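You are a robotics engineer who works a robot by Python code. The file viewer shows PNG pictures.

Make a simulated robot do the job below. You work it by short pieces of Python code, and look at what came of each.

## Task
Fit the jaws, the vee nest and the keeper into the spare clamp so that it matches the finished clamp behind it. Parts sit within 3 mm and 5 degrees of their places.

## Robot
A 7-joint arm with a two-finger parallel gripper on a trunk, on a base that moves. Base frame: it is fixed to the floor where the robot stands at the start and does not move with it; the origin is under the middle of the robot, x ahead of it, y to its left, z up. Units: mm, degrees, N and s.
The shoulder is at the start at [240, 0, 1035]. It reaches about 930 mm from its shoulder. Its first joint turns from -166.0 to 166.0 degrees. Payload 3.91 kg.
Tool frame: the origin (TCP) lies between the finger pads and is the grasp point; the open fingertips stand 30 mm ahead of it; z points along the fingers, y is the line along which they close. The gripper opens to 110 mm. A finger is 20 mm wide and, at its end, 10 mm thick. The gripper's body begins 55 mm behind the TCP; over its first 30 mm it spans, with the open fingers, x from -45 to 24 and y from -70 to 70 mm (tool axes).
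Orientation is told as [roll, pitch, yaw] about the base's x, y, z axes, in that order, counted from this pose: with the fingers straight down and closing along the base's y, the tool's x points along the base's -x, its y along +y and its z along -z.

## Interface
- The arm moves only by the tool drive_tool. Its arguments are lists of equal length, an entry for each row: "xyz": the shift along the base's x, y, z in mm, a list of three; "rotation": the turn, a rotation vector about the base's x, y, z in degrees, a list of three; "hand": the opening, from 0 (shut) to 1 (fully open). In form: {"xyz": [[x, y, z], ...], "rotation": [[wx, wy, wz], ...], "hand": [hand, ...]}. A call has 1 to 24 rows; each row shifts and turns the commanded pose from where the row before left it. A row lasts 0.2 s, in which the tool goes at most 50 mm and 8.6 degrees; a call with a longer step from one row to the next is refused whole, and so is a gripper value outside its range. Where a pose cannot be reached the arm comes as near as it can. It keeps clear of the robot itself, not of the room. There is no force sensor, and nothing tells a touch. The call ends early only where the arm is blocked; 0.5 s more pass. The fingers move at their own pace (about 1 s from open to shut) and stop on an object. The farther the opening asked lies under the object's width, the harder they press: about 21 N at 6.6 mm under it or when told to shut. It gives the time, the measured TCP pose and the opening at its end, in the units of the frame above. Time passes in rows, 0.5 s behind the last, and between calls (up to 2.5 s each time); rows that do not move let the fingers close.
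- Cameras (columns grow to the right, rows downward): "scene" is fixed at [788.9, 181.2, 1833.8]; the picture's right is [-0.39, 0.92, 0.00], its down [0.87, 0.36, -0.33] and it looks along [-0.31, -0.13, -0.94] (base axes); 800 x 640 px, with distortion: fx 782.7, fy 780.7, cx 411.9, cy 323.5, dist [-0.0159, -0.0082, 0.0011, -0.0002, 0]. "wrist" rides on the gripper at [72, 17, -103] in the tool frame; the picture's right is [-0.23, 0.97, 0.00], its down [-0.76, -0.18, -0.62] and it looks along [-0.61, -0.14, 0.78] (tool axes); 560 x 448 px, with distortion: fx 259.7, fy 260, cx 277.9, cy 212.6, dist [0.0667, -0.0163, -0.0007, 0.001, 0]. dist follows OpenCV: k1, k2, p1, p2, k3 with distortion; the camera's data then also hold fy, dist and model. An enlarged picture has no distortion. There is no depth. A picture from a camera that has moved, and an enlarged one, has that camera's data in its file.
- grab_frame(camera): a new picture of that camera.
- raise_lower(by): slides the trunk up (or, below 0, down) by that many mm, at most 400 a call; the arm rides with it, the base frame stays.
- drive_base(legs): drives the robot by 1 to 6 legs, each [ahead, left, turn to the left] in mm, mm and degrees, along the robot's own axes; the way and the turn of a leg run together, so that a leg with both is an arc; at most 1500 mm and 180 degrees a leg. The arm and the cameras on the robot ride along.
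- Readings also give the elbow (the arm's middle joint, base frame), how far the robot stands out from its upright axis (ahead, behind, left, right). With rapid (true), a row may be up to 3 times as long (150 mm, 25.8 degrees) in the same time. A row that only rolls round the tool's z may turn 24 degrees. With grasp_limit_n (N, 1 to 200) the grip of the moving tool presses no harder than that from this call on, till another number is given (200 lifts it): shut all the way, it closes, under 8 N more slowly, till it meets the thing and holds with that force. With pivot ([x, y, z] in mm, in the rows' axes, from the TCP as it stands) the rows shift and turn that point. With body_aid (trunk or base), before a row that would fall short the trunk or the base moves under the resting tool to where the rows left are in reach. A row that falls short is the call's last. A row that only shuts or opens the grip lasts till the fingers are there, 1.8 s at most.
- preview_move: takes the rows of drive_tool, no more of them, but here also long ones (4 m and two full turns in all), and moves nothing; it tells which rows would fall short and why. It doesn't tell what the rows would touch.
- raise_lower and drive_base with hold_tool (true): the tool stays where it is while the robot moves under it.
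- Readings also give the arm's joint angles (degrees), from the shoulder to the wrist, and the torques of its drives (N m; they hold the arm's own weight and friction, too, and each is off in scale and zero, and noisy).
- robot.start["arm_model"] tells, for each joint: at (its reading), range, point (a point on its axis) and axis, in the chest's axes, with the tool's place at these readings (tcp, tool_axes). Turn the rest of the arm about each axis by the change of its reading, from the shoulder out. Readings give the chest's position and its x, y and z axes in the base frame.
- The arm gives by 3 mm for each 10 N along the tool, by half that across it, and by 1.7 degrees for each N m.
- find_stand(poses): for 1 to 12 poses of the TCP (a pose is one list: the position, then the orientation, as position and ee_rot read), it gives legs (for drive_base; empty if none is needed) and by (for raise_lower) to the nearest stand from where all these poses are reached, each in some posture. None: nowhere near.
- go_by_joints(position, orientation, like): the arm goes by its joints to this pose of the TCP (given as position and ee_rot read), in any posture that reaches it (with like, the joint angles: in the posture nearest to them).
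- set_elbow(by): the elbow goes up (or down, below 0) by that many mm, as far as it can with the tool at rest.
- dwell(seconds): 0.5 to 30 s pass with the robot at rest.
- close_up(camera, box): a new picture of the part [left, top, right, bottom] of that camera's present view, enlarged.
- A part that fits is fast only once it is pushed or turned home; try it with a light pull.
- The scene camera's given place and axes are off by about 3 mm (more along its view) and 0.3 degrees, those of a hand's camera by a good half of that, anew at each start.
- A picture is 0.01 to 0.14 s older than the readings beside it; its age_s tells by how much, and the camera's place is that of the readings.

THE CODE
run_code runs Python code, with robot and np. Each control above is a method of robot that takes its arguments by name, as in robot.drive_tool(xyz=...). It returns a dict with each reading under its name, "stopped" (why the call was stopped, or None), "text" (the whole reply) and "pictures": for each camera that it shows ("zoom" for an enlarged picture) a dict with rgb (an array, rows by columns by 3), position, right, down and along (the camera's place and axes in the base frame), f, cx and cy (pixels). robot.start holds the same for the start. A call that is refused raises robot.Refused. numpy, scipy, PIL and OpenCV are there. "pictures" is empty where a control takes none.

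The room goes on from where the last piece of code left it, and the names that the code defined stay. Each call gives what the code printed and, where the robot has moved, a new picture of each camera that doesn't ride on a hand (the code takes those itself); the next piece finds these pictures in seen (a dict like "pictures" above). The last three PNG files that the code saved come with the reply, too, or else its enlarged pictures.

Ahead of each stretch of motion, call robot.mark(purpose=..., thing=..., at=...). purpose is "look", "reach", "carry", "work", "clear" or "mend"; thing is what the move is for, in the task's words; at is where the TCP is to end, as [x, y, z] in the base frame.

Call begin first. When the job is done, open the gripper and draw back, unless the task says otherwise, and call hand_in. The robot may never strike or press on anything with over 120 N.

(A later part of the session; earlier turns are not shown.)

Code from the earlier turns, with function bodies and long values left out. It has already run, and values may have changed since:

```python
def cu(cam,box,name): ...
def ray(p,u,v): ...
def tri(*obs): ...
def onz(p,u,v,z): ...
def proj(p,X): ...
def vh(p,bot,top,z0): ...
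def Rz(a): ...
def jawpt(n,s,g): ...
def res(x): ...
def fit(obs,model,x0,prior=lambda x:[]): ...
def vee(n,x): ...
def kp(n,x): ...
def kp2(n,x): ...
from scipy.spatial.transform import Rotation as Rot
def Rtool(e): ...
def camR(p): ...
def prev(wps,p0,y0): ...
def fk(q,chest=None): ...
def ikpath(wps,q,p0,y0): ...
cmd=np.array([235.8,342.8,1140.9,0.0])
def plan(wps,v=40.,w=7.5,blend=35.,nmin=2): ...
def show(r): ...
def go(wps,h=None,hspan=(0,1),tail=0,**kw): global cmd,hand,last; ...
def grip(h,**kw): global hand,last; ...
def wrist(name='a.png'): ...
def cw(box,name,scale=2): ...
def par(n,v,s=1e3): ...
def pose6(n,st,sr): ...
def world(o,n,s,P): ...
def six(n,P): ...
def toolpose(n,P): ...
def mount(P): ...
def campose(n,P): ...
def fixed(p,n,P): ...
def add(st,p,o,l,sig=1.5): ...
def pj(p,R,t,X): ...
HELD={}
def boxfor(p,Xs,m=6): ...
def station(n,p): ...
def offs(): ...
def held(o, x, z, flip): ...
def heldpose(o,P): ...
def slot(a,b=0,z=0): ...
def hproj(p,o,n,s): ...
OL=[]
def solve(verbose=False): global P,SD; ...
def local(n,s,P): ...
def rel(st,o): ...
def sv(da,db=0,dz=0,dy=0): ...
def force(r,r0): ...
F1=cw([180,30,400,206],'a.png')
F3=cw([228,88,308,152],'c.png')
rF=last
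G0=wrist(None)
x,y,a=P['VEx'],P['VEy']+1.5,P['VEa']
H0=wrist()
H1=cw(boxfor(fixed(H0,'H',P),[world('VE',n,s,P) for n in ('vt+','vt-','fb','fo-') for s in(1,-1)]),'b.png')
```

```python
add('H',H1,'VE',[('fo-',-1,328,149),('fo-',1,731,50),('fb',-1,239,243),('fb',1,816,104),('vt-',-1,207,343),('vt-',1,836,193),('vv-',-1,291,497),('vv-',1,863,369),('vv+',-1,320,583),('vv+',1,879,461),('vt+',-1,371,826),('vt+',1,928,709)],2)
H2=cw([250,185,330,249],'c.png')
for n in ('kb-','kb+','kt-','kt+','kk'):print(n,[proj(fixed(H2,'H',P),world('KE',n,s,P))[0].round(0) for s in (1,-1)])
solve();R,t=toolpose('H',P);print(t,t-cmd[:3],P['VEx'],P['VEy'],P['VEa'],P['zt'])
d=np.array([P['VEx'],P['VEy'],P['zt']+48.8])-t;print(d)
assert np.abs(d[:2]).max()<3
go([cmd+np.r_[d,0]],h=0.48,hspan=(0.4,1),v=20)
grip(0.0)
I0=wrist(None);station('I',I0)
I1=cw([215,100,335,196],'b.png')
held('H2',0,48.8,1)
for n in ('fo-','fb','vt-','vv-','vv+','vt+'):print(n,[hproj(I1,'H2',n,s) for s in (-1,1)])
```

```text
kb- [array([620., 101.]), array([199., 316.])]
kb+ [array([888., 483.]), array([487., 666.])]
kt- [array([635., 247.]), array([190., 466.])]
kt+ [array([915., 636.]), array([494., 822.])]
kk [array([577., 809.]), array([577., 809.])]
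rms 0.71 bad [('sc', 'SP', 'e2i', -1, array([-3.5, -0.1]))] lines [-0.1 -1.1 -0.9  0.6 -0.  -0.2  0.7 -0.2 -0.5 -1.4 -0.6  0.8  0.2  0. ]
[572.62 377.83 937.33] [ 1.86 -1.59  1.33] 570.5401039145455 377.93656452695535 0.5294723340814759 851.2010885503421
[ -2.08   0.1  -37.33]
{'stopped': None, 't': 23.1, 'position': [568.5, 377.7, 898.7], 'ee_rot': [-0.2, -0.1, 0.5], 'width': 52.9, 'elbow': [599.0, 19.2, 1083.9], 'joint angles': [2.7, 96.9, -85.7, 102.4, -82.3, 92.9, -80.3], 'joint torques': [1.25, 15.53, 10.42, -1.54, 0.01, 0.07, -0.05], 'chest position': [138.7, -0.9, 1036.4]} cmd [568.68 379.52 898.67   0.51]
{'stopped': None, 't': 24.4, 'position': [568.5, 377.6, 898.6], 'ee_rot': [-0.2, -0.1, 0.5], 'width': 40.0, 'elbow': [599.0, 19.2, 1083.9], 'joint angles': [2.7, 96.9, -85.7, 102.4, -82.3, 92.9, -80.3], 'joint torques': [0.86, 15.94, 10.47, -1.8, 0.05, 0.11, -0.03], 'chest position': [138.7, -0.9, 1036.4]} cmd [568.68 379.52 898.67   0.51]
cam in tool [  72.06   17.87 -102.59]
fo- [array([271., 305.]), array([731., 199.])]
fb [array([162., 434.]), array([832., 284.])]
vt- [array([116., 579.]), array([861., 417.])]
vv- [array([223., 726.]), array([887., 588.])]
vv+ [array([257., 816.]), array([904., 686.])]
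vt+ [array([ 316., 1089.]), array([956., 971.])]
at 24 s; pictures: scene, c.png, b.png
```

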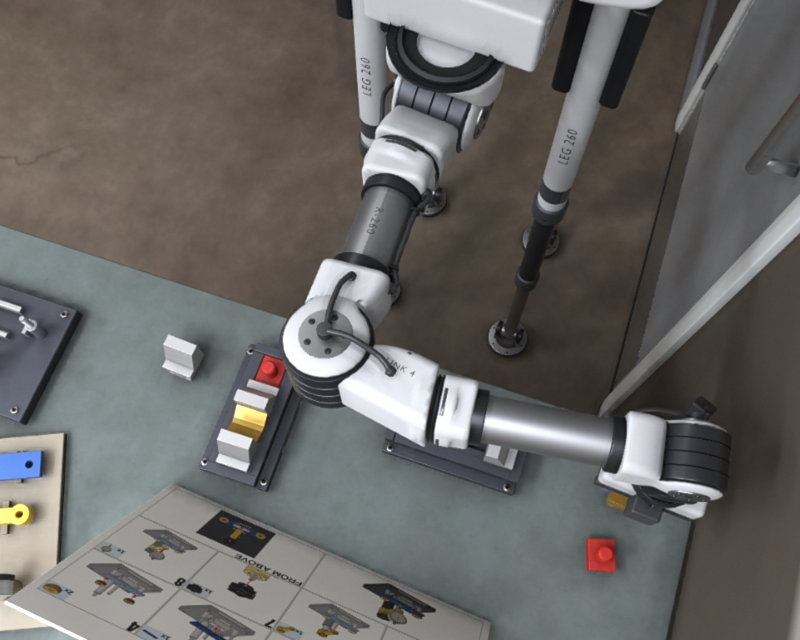

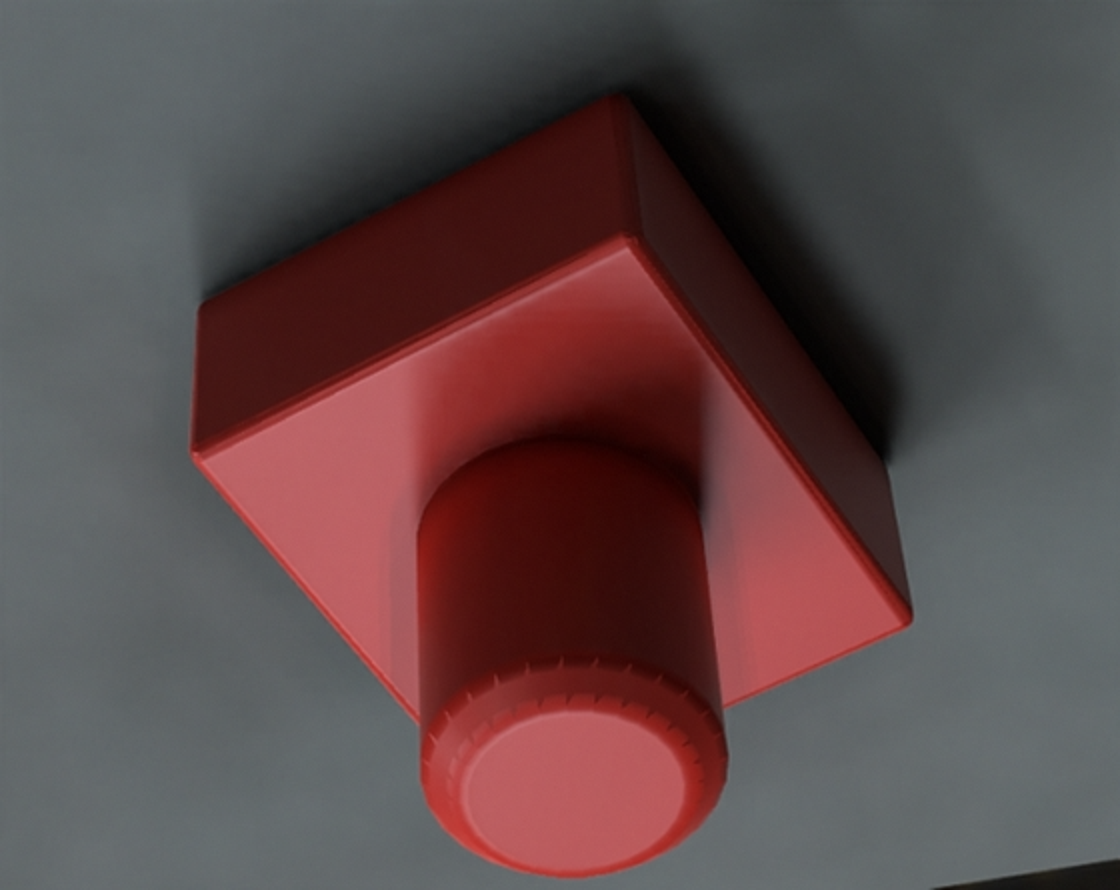

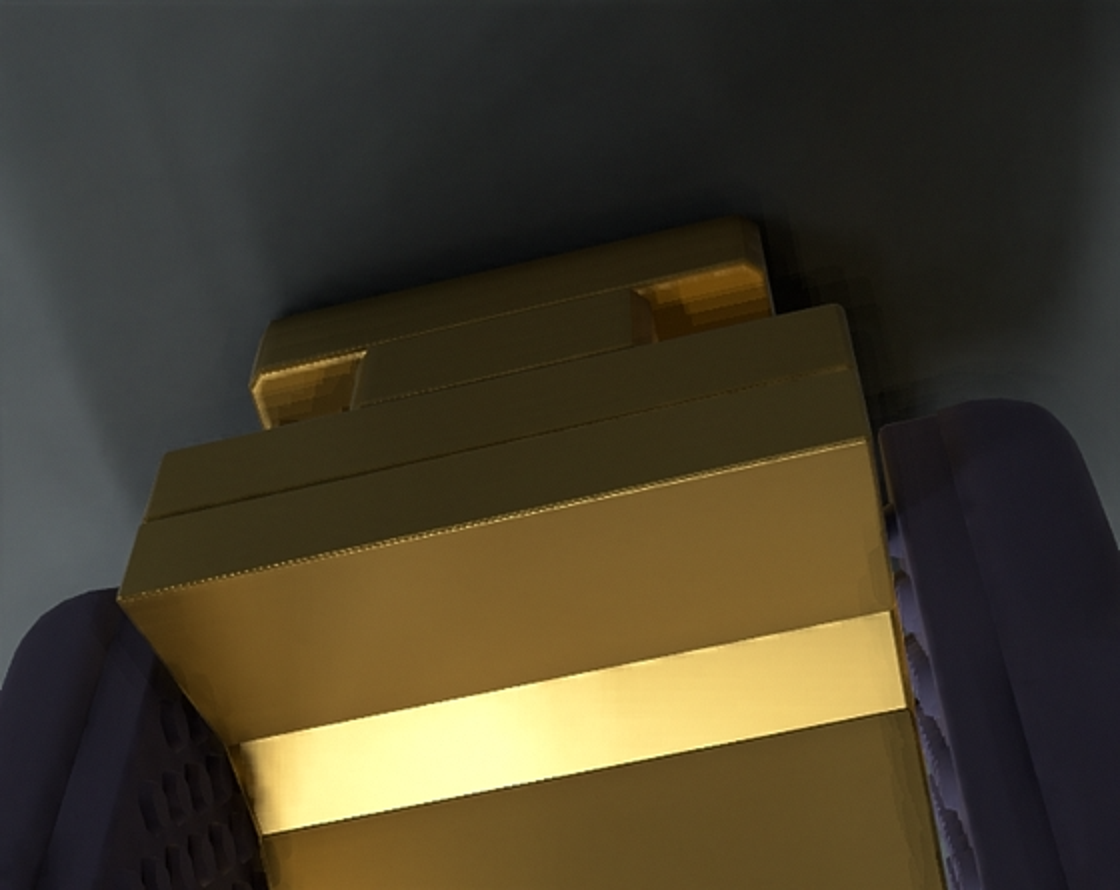

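```python
add('H',H2,'KE',[('kb-',1,617,90),('kb-',-1,199,304),('kt-',1,632,234),('kt-',-1,189,457),('kt+',1,915,623),('kb+',1,886,467),('kk',0,575,790)],4)
add('I',I1,'H2',[('fo-',-1,272,322),('fo-',1,737,215),('fb',-1,164,452),('fb',1,840,303),('vt-',-1,117,601),('vt-',1,868,439),('vv-',1,893,611),('vv+',1,910,708),('vv+',-1,261,835)],2)
solve();R,t=heldpose('H2',P);print(t,Rot.from_matrix(R@HELD['H2'][0].T).as_rotvec(degrees=True))
yaw=P['SPa']-180;T=slot(19.1-t[0])+[.6,1,0];print(T,yaw)
robot.mark(purpose='carry',thing='vee nest',at=[round(T[0]),round(T[1]),914])
go([[cmd[0],cmd[1],992,cmd[3]],[T[0],T[1],992,yaw],[T[0],T[1],938,yaw]],blend=[50,35])
J0=wrist(None);station('J',J0)
J1=cw([220,80,350,184],'a.png');J2=cw([170,0,345,140],'b.png');J3=cw([228,88,308,152],'c.png')
for p in (J1,J3):
  print()
  for n in ('li','lo','s1'):print(n,[proj(fixed(p,'J',P),world('SP',n,s,P))[0].round(0) for s in (1,-1)])
for n in ('fo-','fb','vt-'):print(n,[hproj(J1,'H2',n,s) for s in(-1,1)])
```

```text
rms 0.7 bad [('sc', 'SP', 'e2i', -1, array([-3.5, -0.1]))] lines [-0.1 -1.1 -0.9  0.6 -0.  -0.2  0.7 -0.2 -0.5 -1.4 -0.6  0.8  0.2 -0. ]
[-0.54  0.11 47.28] [-0.03  0.01  0.11]
[587.13 111.56 851.21] -86.38196471326887
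{'stopped': None, 't': 28.2, 'position': [586.3, 111.0, 935.8], 'ee_rot': [-0.3, 0.1, -85.9], 'width': 40.0, 'elbow': [493.7, -235.9, 1126.2], 'joint angles': [48.9, 104.1, -78.7, 128.1, -71.8, 90.0, -13.4], 'joint torques': [1.39, 12.41, 10.29, -3.37, 0.08, 0.11, -0.02], 'chest position': [138.8, -0.9, 1036.4]} cmd [587.13 111.56 938.   -86.38]
cam in tool [  72.82   16.9  -103.56]

li [array([290., 379.]), array([561., 318.])]
lo [array([190., 401.]), array([665., 294.])]
s1 [array([106., 845.]), array([1005.,  667.])]

li [array([357., 507.]), array([798., 408.])]
lo [array([196., 544.]), array([968., 369.])]
s1 [array([  59., 1265.]), array([1519.,  976.])]
fo- [array([210., 465.]), array([638., 367.])]
fb [array([108., 586.]), array([732., 448.])]
vt- [array([ 66., 723.]), array([760., 574.])]
at 28 s; pictures: scene, a.png, b.png, c.png
```

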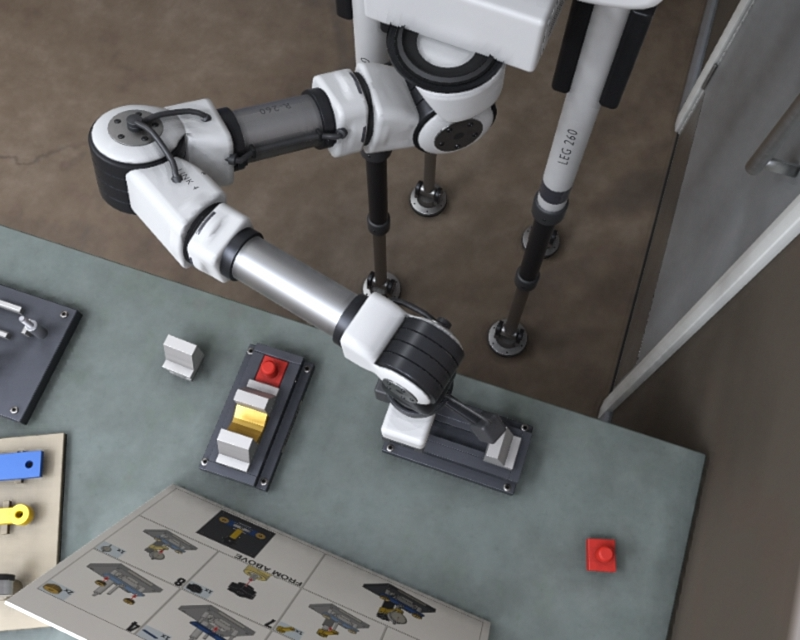

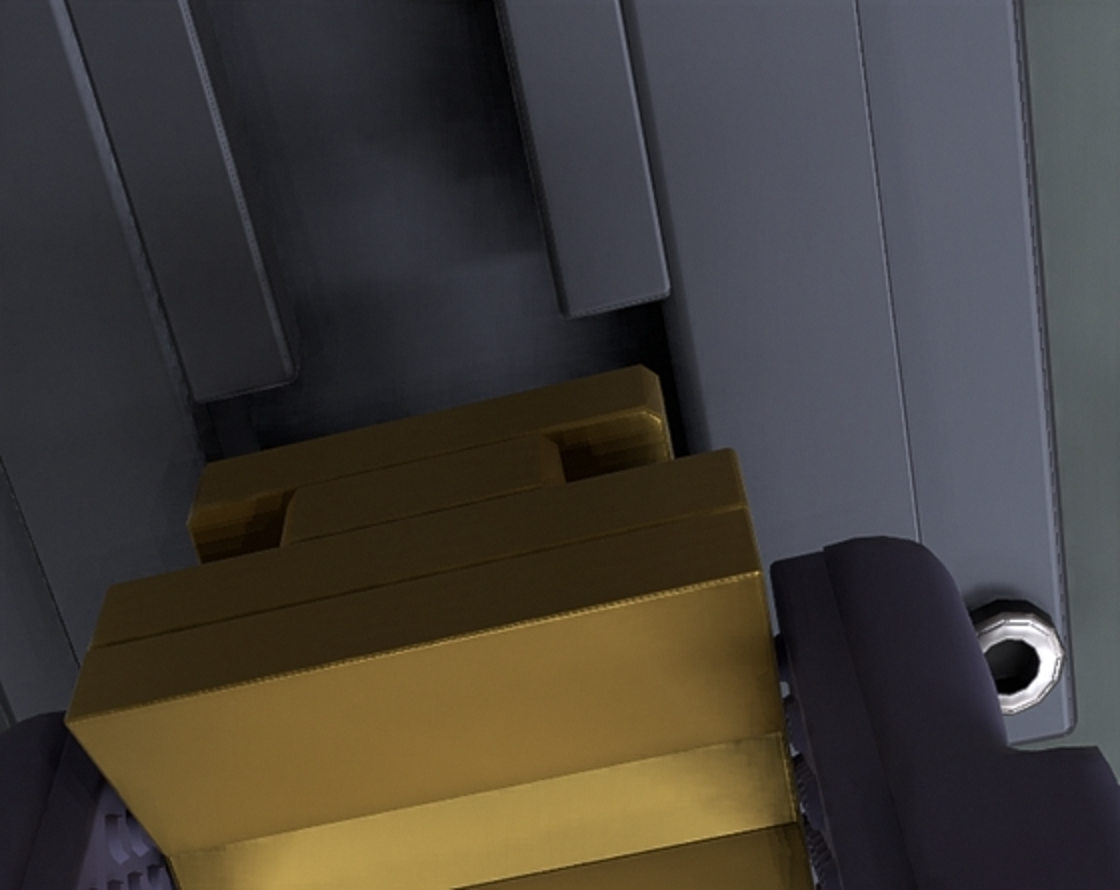

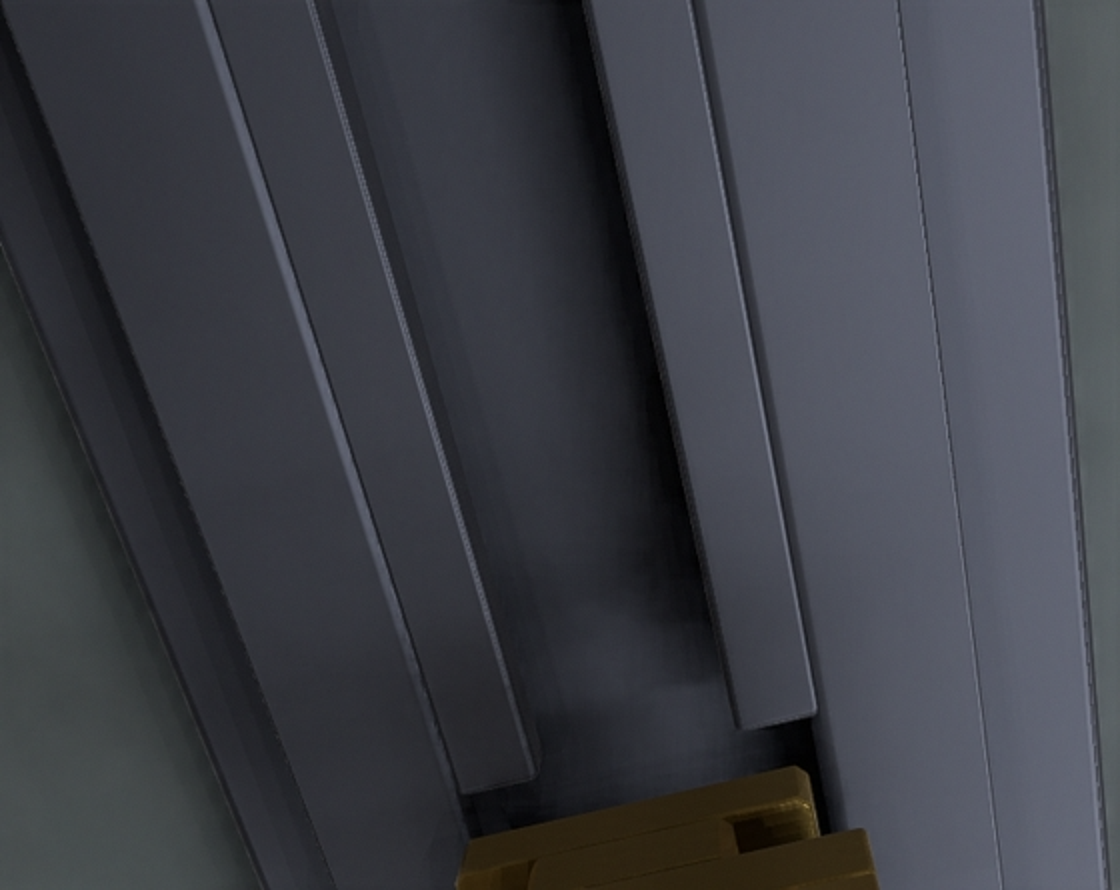

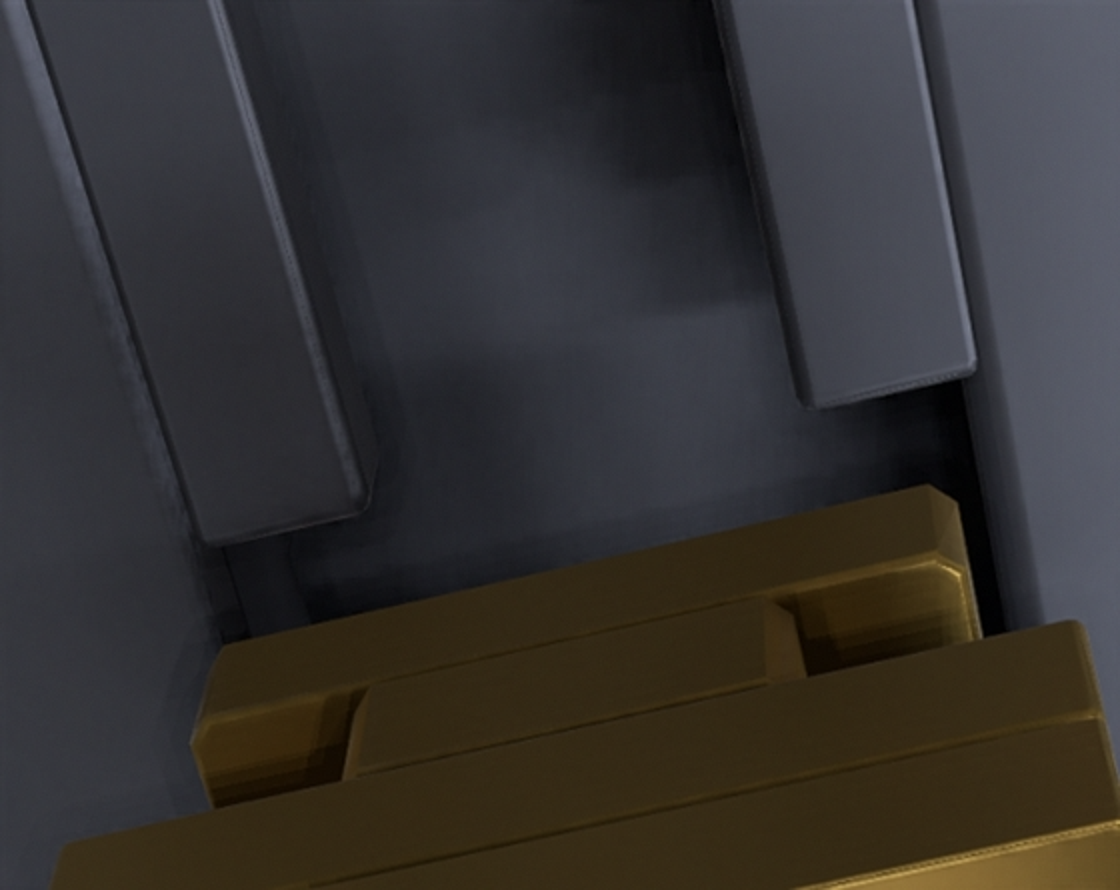

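```python
add('J',J3,'SP',[('li',1,369,512),('li',-1,808,410),('lo',1,207,549),('lo',-1,977,373)],3)
add('J',J1,'SP',[('s1',-1,1008,663)],3)
add('J',J3,'H2',[('fo-',-1,224,645),('fo-',1,929,485),('fb',-1,64,843),('fb',1,1082,619)],3)
for a in [('ro1','ro2',-1,898,0),('ro1','ro2',-1,1001,885),('ro1','ro2',1,2,0),('ro1','ro2',1,335,885),('li','lim',1,314,0),('li','lim',-1,587,0),('lo','lom',-1,692,0)]:OL.append(('J',J2,'SP')+a+(2.5,))
solve();lJ=rel('J','H2');print(toolpose('J',P)[1]-cmd[:3],heldpose('H2',P)[1]);rel('E','H1')
```

```text
rms 0.7 bad [('sc', 'SP', 'e2i', -1, array([-3.5, -0.1]))] lines [-0.2 -1.2 -0.7  0.7 -0.1 -0.2  0.7 -0.3 -0.5 -1.2 -0.5  0.8  0.2 -0.
  0.1 -0.3 -0.9 -0.8  0.  -0.4  0.4]
part in slot frame [19.29  0.56 38.26] rot [ 0.19 -0.11  0.16]
[-1.02 -0.94 -1.32] [-0.42  0.16 47.06]
part in slot frame [18.57 -0.37 14.26] rot [0.28 0.06 0.05]
at 28 s; pictures: none, as the robot has not moved
```

```python
rJ=last;go([sv(-.1,-.45,-23.7)],v=9);print(force(last,rJ))
K0=wrist(None);station('K',K0)
K1=cw([220,80,350,184],'a.png');K2=cw([160,0,360,160],'b.png');K3=cw([228,98,308,162],'c.png')
for p in (K1,K3):
  print()
  for n in ('li','lo','s1'):print(n,[proj(fixed(p,'K',P),world('SP',n,s,P))[0].round(0) for s in (1,-1)])
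for n in ('fo-','fb','vt-'):print(n,[hproj(K1,'H2',n,s) for s in(-1,1)])
```

```text
{'stopped': None, 't': 29.5, 'position': [588.1, 109.0, 913.3], 'ee_rot': [-0.6, 0.0, -86.1], 'width': 40.0, 'elbow': [496.3, -240.5, 1120.0], 'joint angles': [48.7, 102.7, -81.8, 128.7, -74.5, 88.5, -13.3], 'joint torques': [1.04, 13.03, 10.22, -3.93, -0.53, 0.02, -0.07], 'chest position': [138.8, -1.0, 1036.4]} cmd [587.59 111.48 914.3  -86.38]
[-1.94 -0.5   0.4 ]
cam in tool [  73.15   15.43 -103.17]

li [array([240., 483.]), array([548., 416.])]
lo [array([128., 508.]), array([667., 390.])]
s1 [array([ 50., 975.]), array([1046.,  786.])]

li [array([277., 540.]), array([776., 430.])]
lo [array([ 94., 580.]), array([969., 388.])]
s1 [array([ -32., 1338.]), array([1584., 1031.])]
fo- [array([210., 464.]), array([639., 366.])]
fb [array([108., 586.]), array([733., 447.])]
vt- [array([ 66., 723.]), array([761., 575.])]
at 30 s; pictures: scene, a.png, b.png, c.png
```

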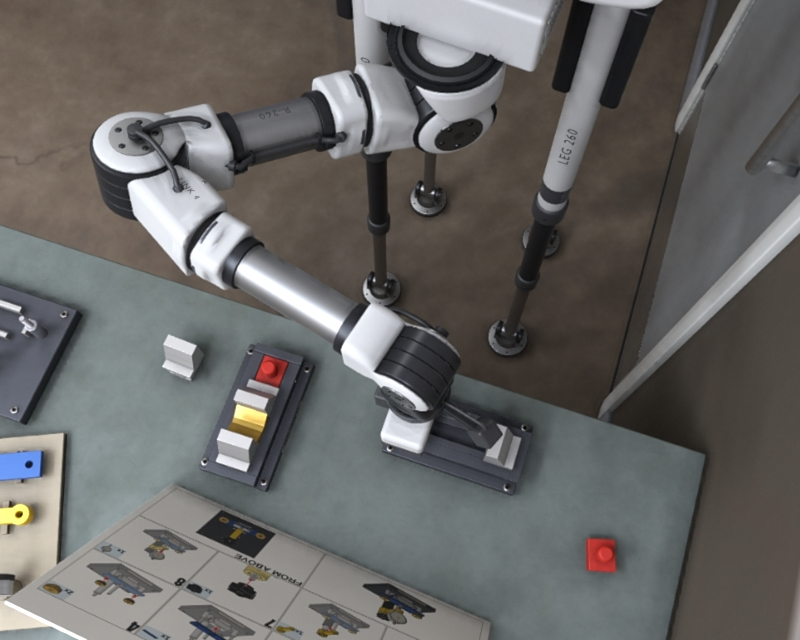

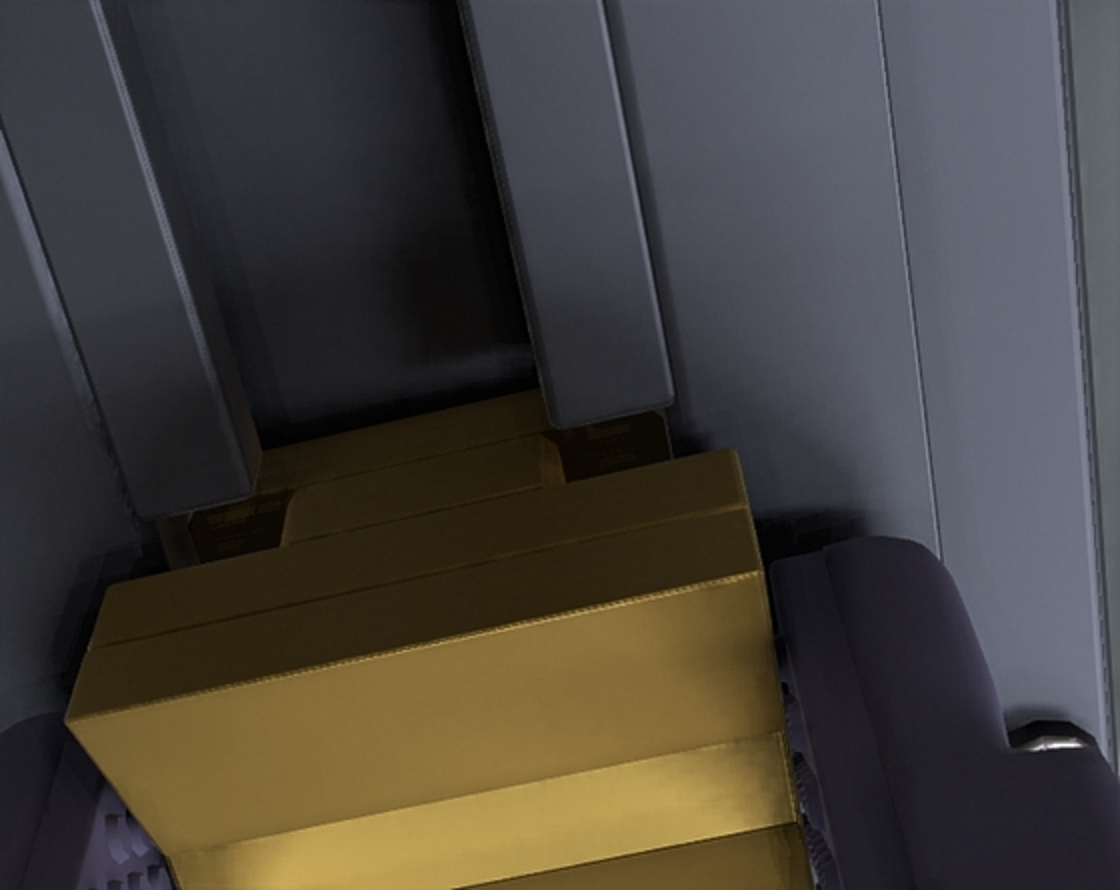

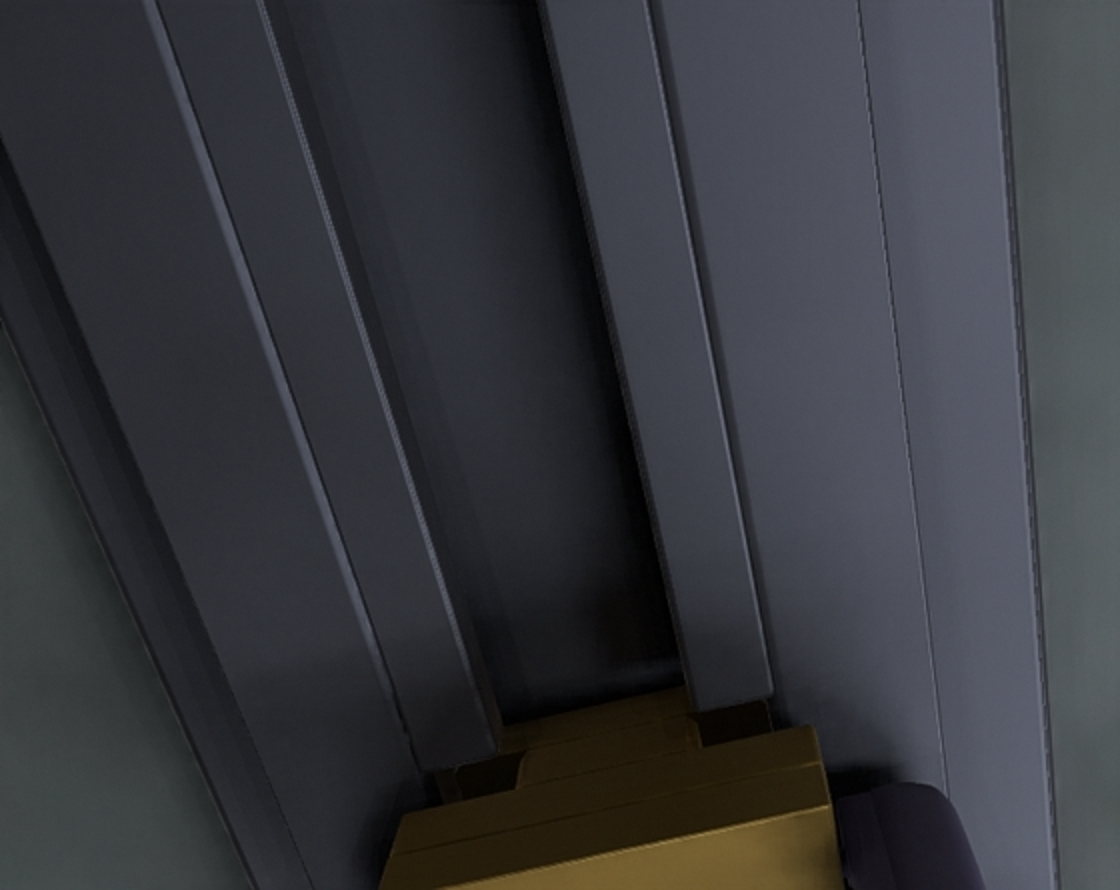

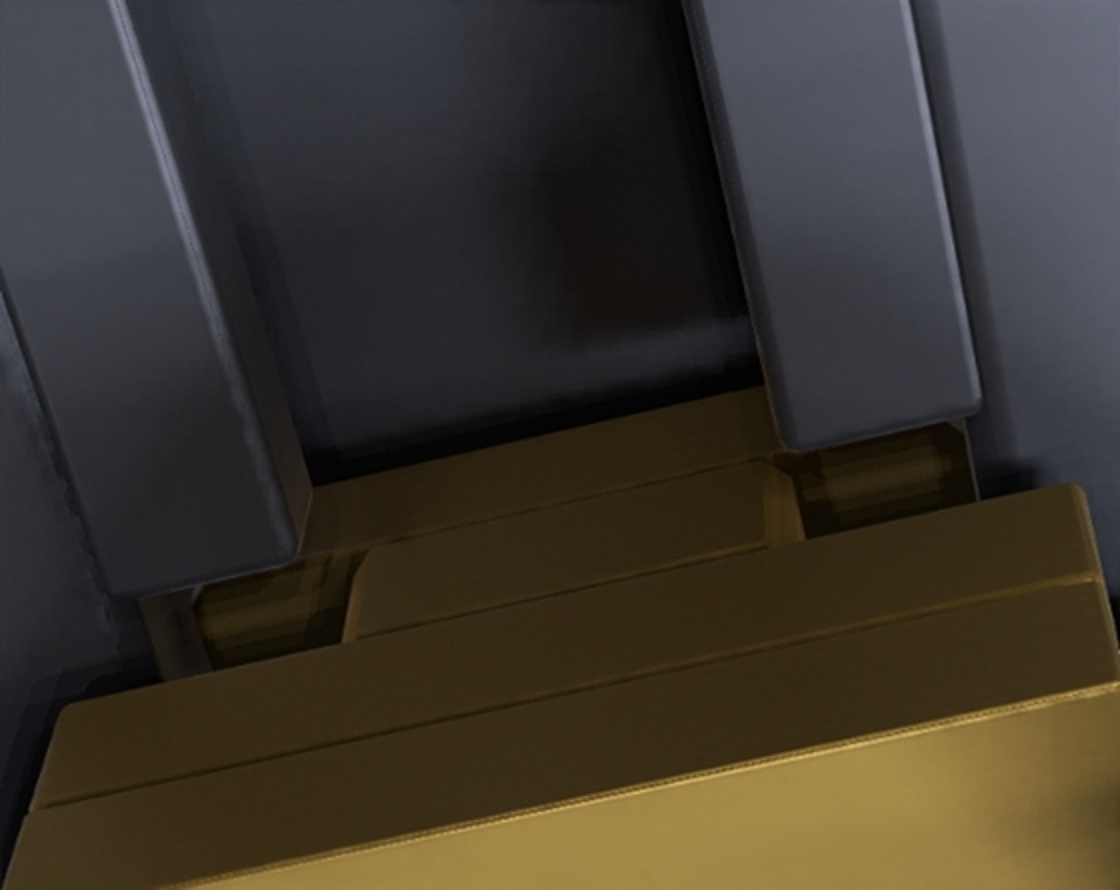

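```python
add('K',K3,'SP',[('li',1,295,561),('li',-1,788,453),('lo',1,112,601),('lo',-1,983,411),('lb',1,313,490)],3)
for a in [('ro1','ro2',-1,858,0),('ro1','ro2',-1,945,780),('ro1','ro2',1,0,142),('ro1','ro2',1,313,885),('li','lim',1,265,0),('li','lim',-1,543,0),('lo','lom',-1,647,0)]:OL.append(('K',K2,'SP')+a+(2.5,))
solve();lK=rel('K','H2');print(toolpose('K',P)[1]-cmd[:3],P['zlb'],P['hf']);rel('E','H1')
```

```text
rms 0.7 bad [('sc', 'SP', 'e2i', -1, array([-3.4, -0.2]))] lines [-0.2 -1.2 -0.7  0.8 -0.2 -0.1  0.7 -0.3 -0.5 -1.  -0.4  0.7  0.3  0.
  0.1 -0.3 -0.8 -0.7 -0.1 -0.3  0.4 -0.4 -0.5 -1.8  0.2  1.   0.5 -0.2]
part in slot frame [18.05 -0.23 15.68] rot [ 0.48 -0.07  0.14]
[-0.3  -2.15 -0.24] 22.23700095890276 7.849840435292976
part in slot frame [18.55 -0.38 14.23] rot [0.27 0.06 0.05]
at 30 s; pictures: none, as the robot has not moved
```

```python
T=slot(92.8);robot.mark(purpose='work',thing='vee nest',at=[round(T[0]),round(T[1]),913])
rK=last
go([sv(0.5,0.1,-1.6),sv(9,0.2,-1.6)],v=2.5,blend=.4);F=force(last,rK);print(F)
if not last['stopped'] and np.linalg.norm(F[:2])<7:
    go([sv(66.6,0,0)],v=16);print(force(last,rK))
L0=wrist(None);station('L',L0)
L1=cw([170,0,400,184],'a.png');L3=cw([218,98,328,186],'c.png')
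```

```text
{'stopped': None, 't': 31.3, 'position': [585.9, 119.6, 911.9], 'ee_rot': [-0.1, 0.0, -86.1], 'width': 40.0, 'elbow': [502.7, -232.7, 1120.2], 'joint angles': [47.1, 102.9, -82.1, 128.5, -74.8, 88.0, -11.8], 'joint torques': [0.34, 12.67, 10.35, -4.08, -0.48, -0.3, -0.03], 'chest position': [138.7, -0.9, 1036.3]} cmd [586.81 120.45 912.7  -86.38]
[-0.38 -1.9   0.77]
{'stopped': None, 't': 32.9, 'position': [581.1, 184.4, 912.8], 'ee_rot': [-0.1, -0.1, -86.2], 'width': 40.0, 'elbow': [539.0, -172.5, 1128.9], 'joint angles': [35.6, 104.3, -84.0, 124.4, -74.7, 86.9, -4.7], 'joint torques': [-1.19, 11.44, 9.42, -3.57, -0.5, -1.49, -0.02], 'chest position': [139.1, 0.0, 1035.7]} cmd [582.58 186.92 912.7  -86.38]
[-0.05 -6.33  6.22]
cam in tool [  73.28   17.93 -102.66]
at 33 s; pictures: scene, a.png, c.png
```

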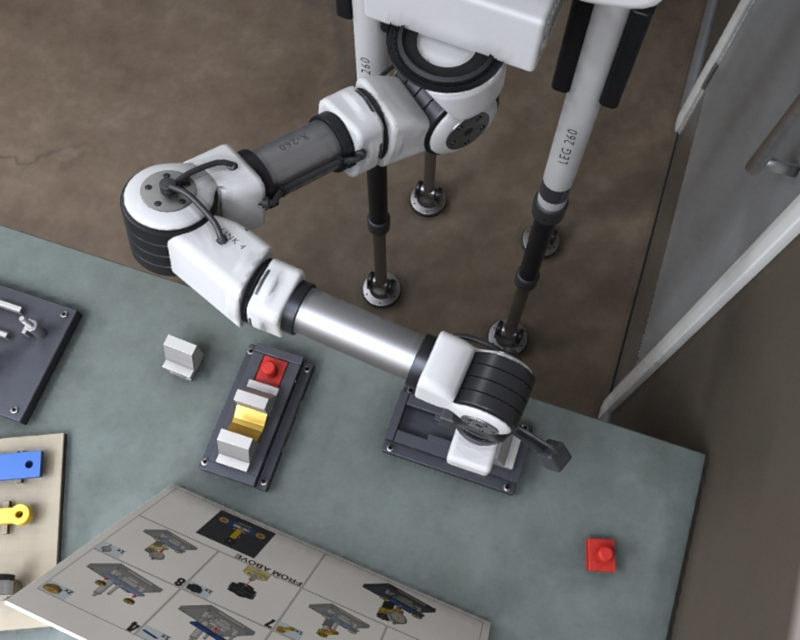

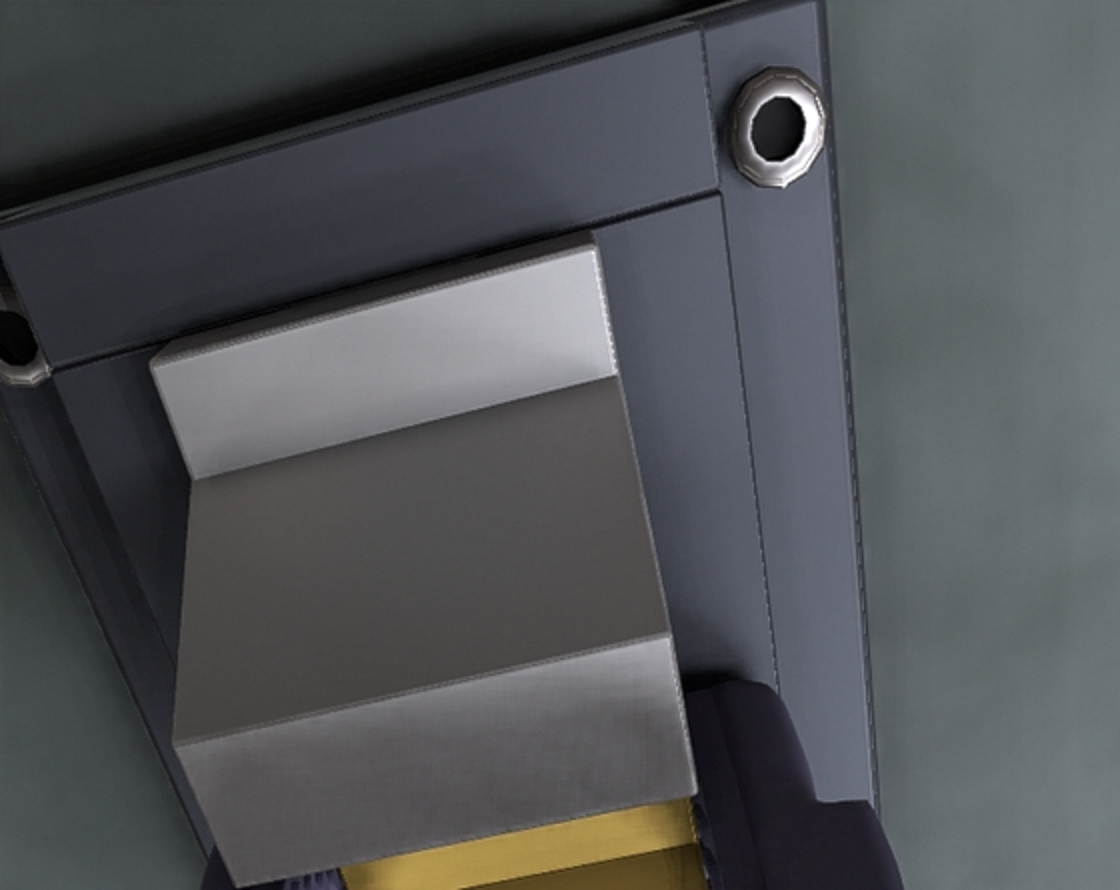

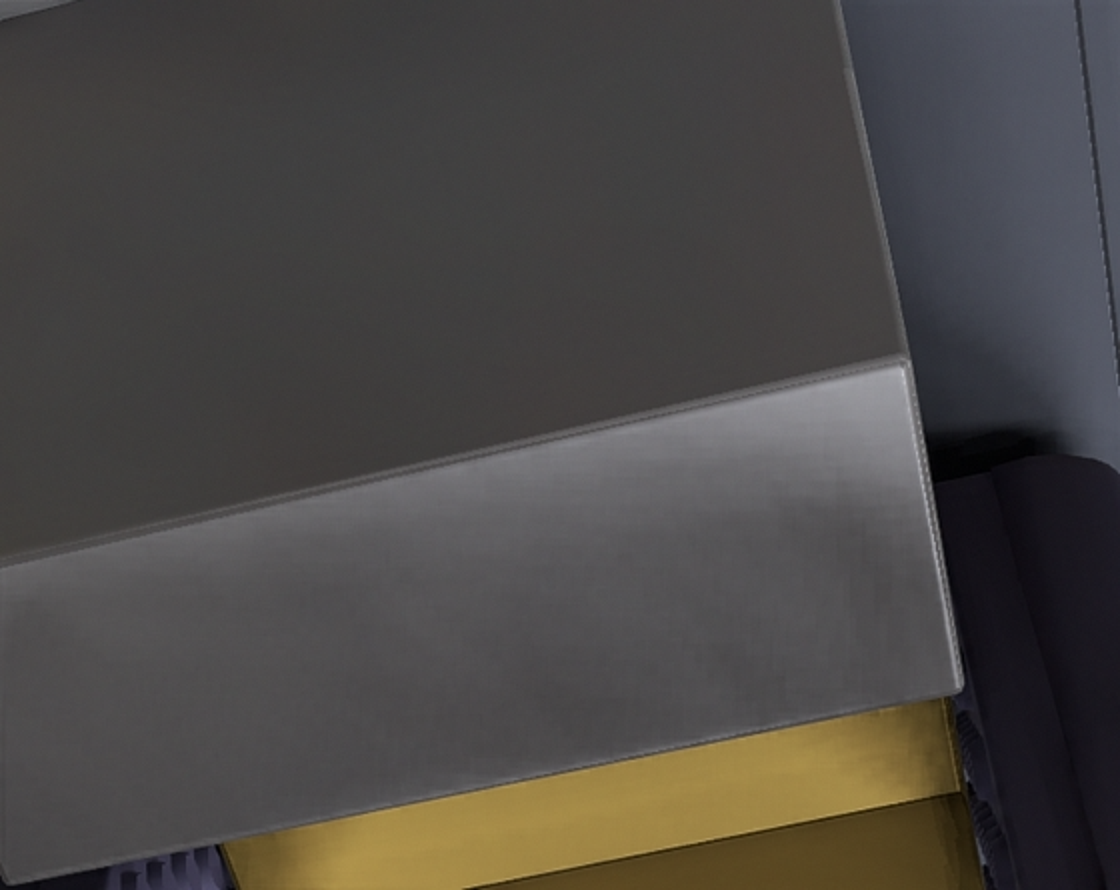

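```python
add('L',L1,'SP',[('e2',-1,700,25),('e2i',-1,720,189),('e2i',1,51,370),('s2',-1,778,129)],2)
for i,v in enumerate(list(slot(128.4)[:2])+[P['SPa']]):par('I1'+'xya'[i],v,50)
add('L',L1,'I1',[('so',1,150,364),('so',-1,598,245),('si',1,192,481),('si',-1,618,375),('tb',1,173,745),('tb',-1,670,633),('tf',-1,698,795),('tf',1,238,887)],2)
solve();rel('L','H2')
def inslot(k,ref='SP'):print(k,Rz(-P[ref+'a'])@np.array([P[k+'x']-P[ref+'x'],P[k+'y']-P[ref+'y'],0]),P[k+'a']-P[ref+'a'],P['zin'])
inslot('I1');inslot('FF','FI');inslot('FN','FI');print(P['JLx'],P['JLy'],P['JLa'],SD['JLx'],SD['JLy'])
```

```text
rms 0.7 bad [('sc', 'SP', 'e2i', -1, array([-3.3, -0.1]))] lines [-0.2 -1.2 -0.7  0.8 -0.2 -0.1  0.7 -0.3 -0.5 -1.1 -0.4  0.7  0.3  0.
  0.1 -0.3 -0.8 -0.7 -0.1 -0.3  0.4 -0.4 -0.5 -1.8  0.2  1.   0.5 -0.2]
part in slot frame [91.51 -0.51 14.77] rot [ 0.03 -0.02 -0.  ]
I1 [128.57  -0.56   0.  ] 0.03977918557325211 14.583594577610777
FF [128.35   0.05   0.  ] 0.19571536296843028 14.583594577610777
FN [55.98  0.22  0.  ] 180.11996752630748 14.583594577610777
625.5923926560729 -197.24136347008704 0.8139937932074434 0.6136558479300568 0.8226415905754775
at 33 s; pictures: none, as the robot has not moved
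```

```python
x,y,a=P['JLx']-4.5,P['JLy'],P['JLa']
print(prev([[cmd[0],cmd[1],985,cmd[3]],[x,y,985,a],[x,y,902,a]],cmd[:3],cmd[3]))
robot.mark(purpose='clear',thing='vee nest',at=[582,186,975])
grip(0.56)
robot.mark(purpose='reach',thing='second jaw',at=[round(x),round(y),903])
go([[cmd[0],cmd[1]-1,992,cmd[3]],[x,y,992,a],[x,y,952,a]],blend=[38,35],v=45)
M0=wrist();station('M',M0)
M1=cw(boxfor(fixed(M0,'M',P),[world('JL',n,s,P) for n in ('tf','tb','fb','fo-','so') for s in(1,-1)]),'b.png')
for n in ('fo-','fb','fs','tf','tb'):print(n,[proj(fixed(M1,'M',P),world('JL',n,s,P))[0].round(0) for s in (-1,1)])
```

```text
every row is in reach
{'stopped': None, 't': 33.7, 'position': [582.8, 186.9, 910.7], 'ee_rot': [-0.1, -0.1, -86.2], 'width': 61.7, 'elbow': [546.1, -172.0, 1124.5], 'joint angles': [35.3, 104.3, -84.3, 124.2, -74.9, 86.7, -4.5], 'joint torques': [1.07, 12.97, 9.67, -2.67, 0.05, 0.08, -0.01], 'chest position': [139.2, 0.3, 1035.6]} cmd [582.58 186.92 912.7  -86.38]
{'stopped': None, 't': 37.3, 'position': [620.2, -198.2, 950.4], 'ee_rot': [0.1, 0.0, 1.0], 'width': 61.7, 'elbow': [300.1, -352.9, 1093.5], 'joint angles': [86.0, 98.0, -76.7, 115.1, -76.8, 98.4, -150.1], 'joint torques': [0.57, 14.49, 9.94, -2.2, 0.01, 0.12, 0.0], 'chest position': [139.4, 0.9, 1036.0]} cmd [ 621.09 -197.24  952.      0.81]
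cam in tool [  71.82   16.93 -100.87]
fo- [array([337., 176.]), array([763.,  75.])]
fb [array([245., 278.]), array([853., 136.])]
fs [array([231., 330.]), array([864., 183.])]
tf [array([176., 533.]), array([907., 371.])]
tb [array([253., 758.]), array([948., 612.])]
at 37 s; pictures: scene, a.png, b.png
```

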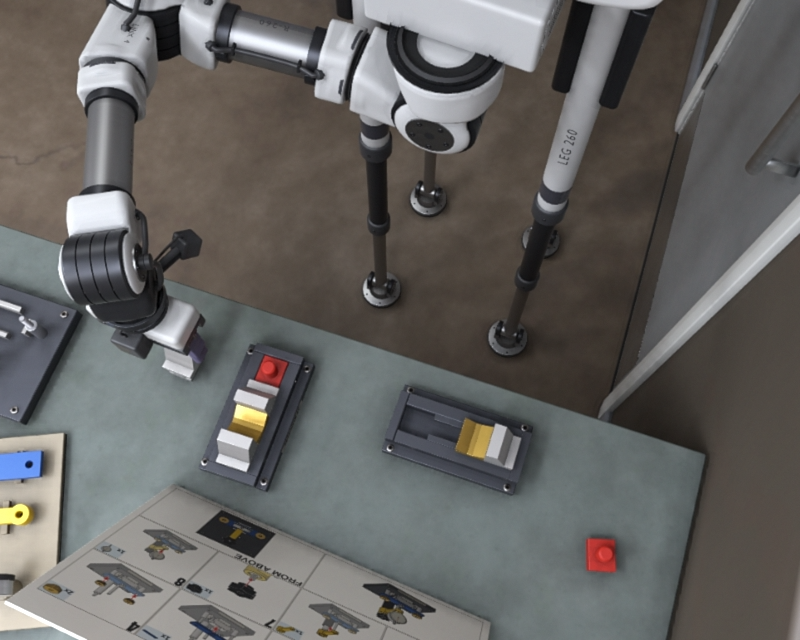

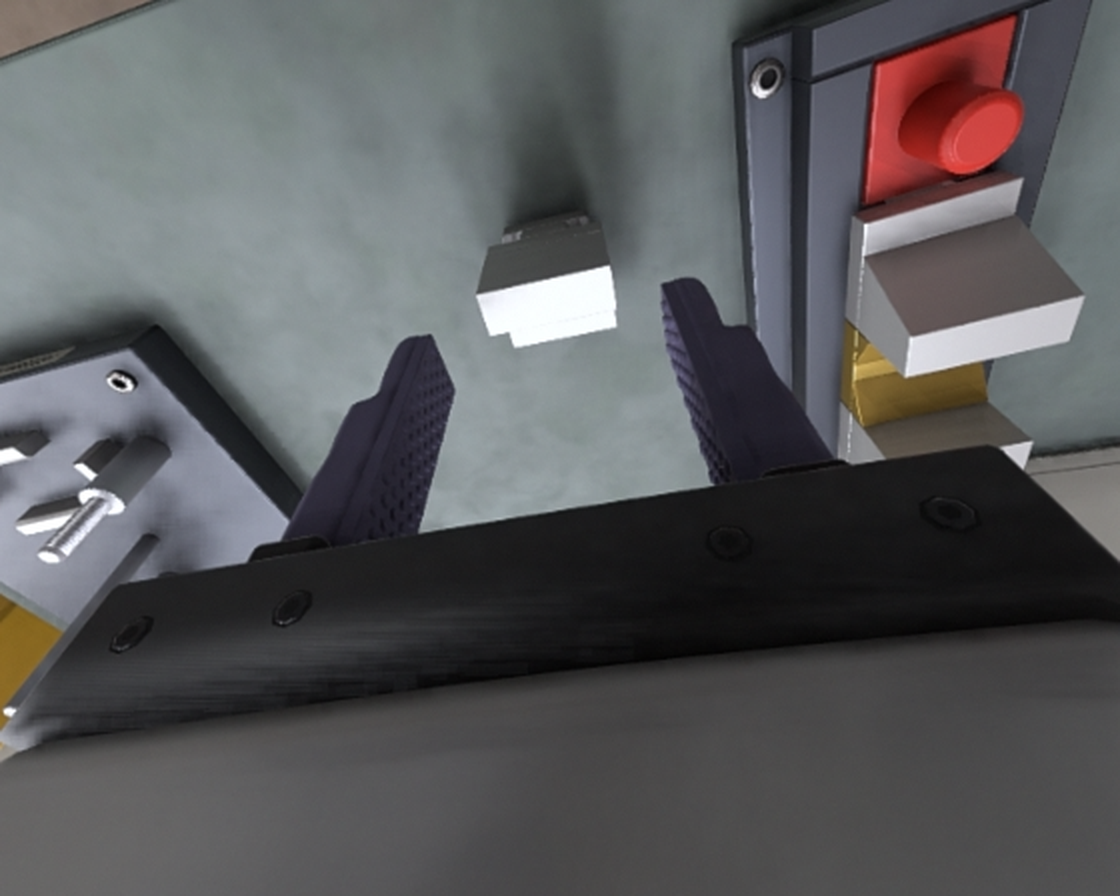

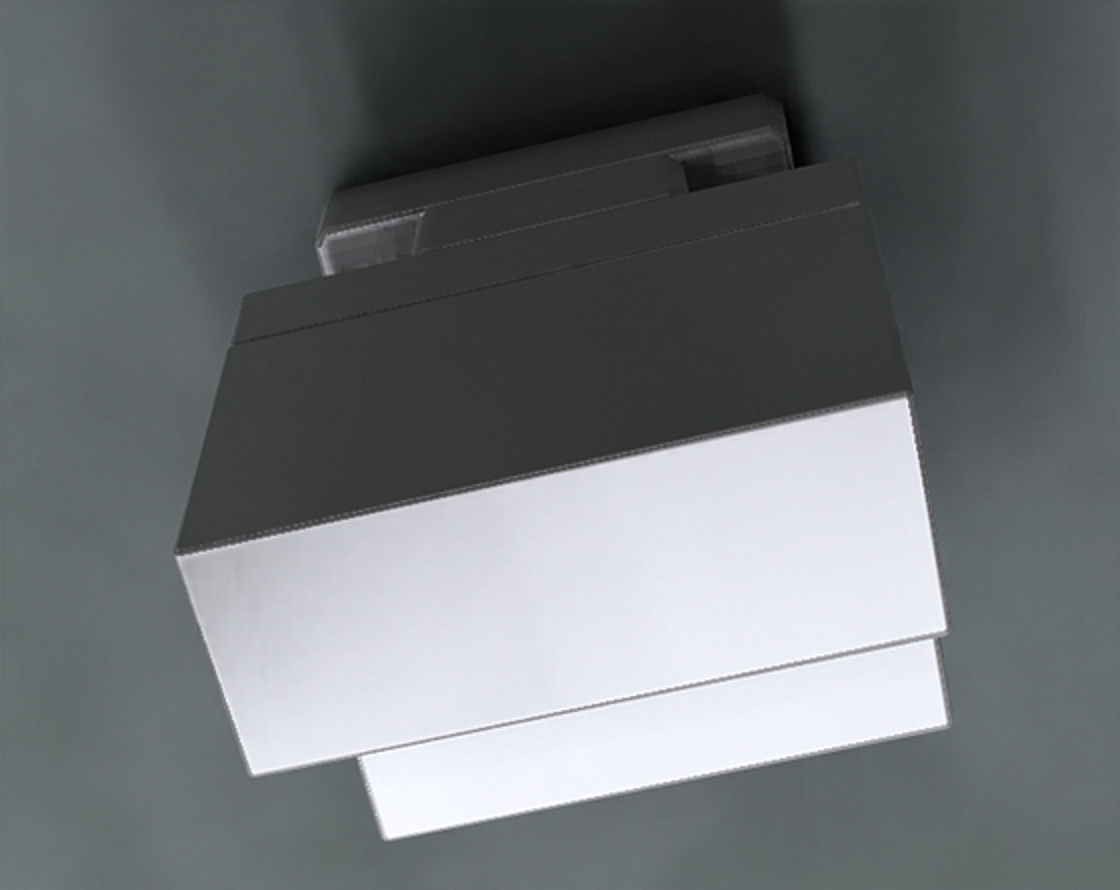

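```python
M2=cw([360,0,520,128],'a.png');M3=cw([410,75,555,191],'b.png')
zs=cu('scene',[430,405,540,493],'c.png')
add('M',M1,'JL',[('fo-',-1,335,190),('fo-',1,763,92),('fb',-1,244,295),('fb',1,853,155),('tf',-1,175,553),('tf',1,910,392),('tb',-1,251,777),('tb',1,947,633),('so',-1,385,841),('so',1,949,725)],2)
for n in ('s1','e1','e1b'):print(n,[proj(fixed(M2,'M',P),world('FI',n,s,P))[0].round(0) for s in (-1,1)])
for n in ('so','si','tb','tf'):print(n,[proj(fixed(M3,'M',P),world('FN',n,s,P))[0].round(0) for s in (1,-1)])
```

```text
c.png (640, 800, 3) {'position': array([ 788.9,  181.2, 1833.8]), 'right': array([-0.39,  0.92,  0.  ]), 'down': array([ 0.87,  0.36, -0.33]), 'along': array([-0.31, -0.13, -0.94]), 'f': 5672.7, 'cx': -130.4, 'cy': -592.3, 'age_s': 0.122}
s1 [array([181., 253.]), array([1246., -100.])]
e1 [array([332.,  88.]), array([1312., -246.])]
e1b [array([259.,  80.]), array([1147., -226.])]
so [array([213., 271.]), array([784., 111.])]
si [array([205., 393.]), array([755., 246.])]
tb [array([387., 703.]), array([1009.,  553.])]
tf [array([367., 858.]), array([953., 724.])]
at 37 s; pictures: a.png, b.png, c.png
```

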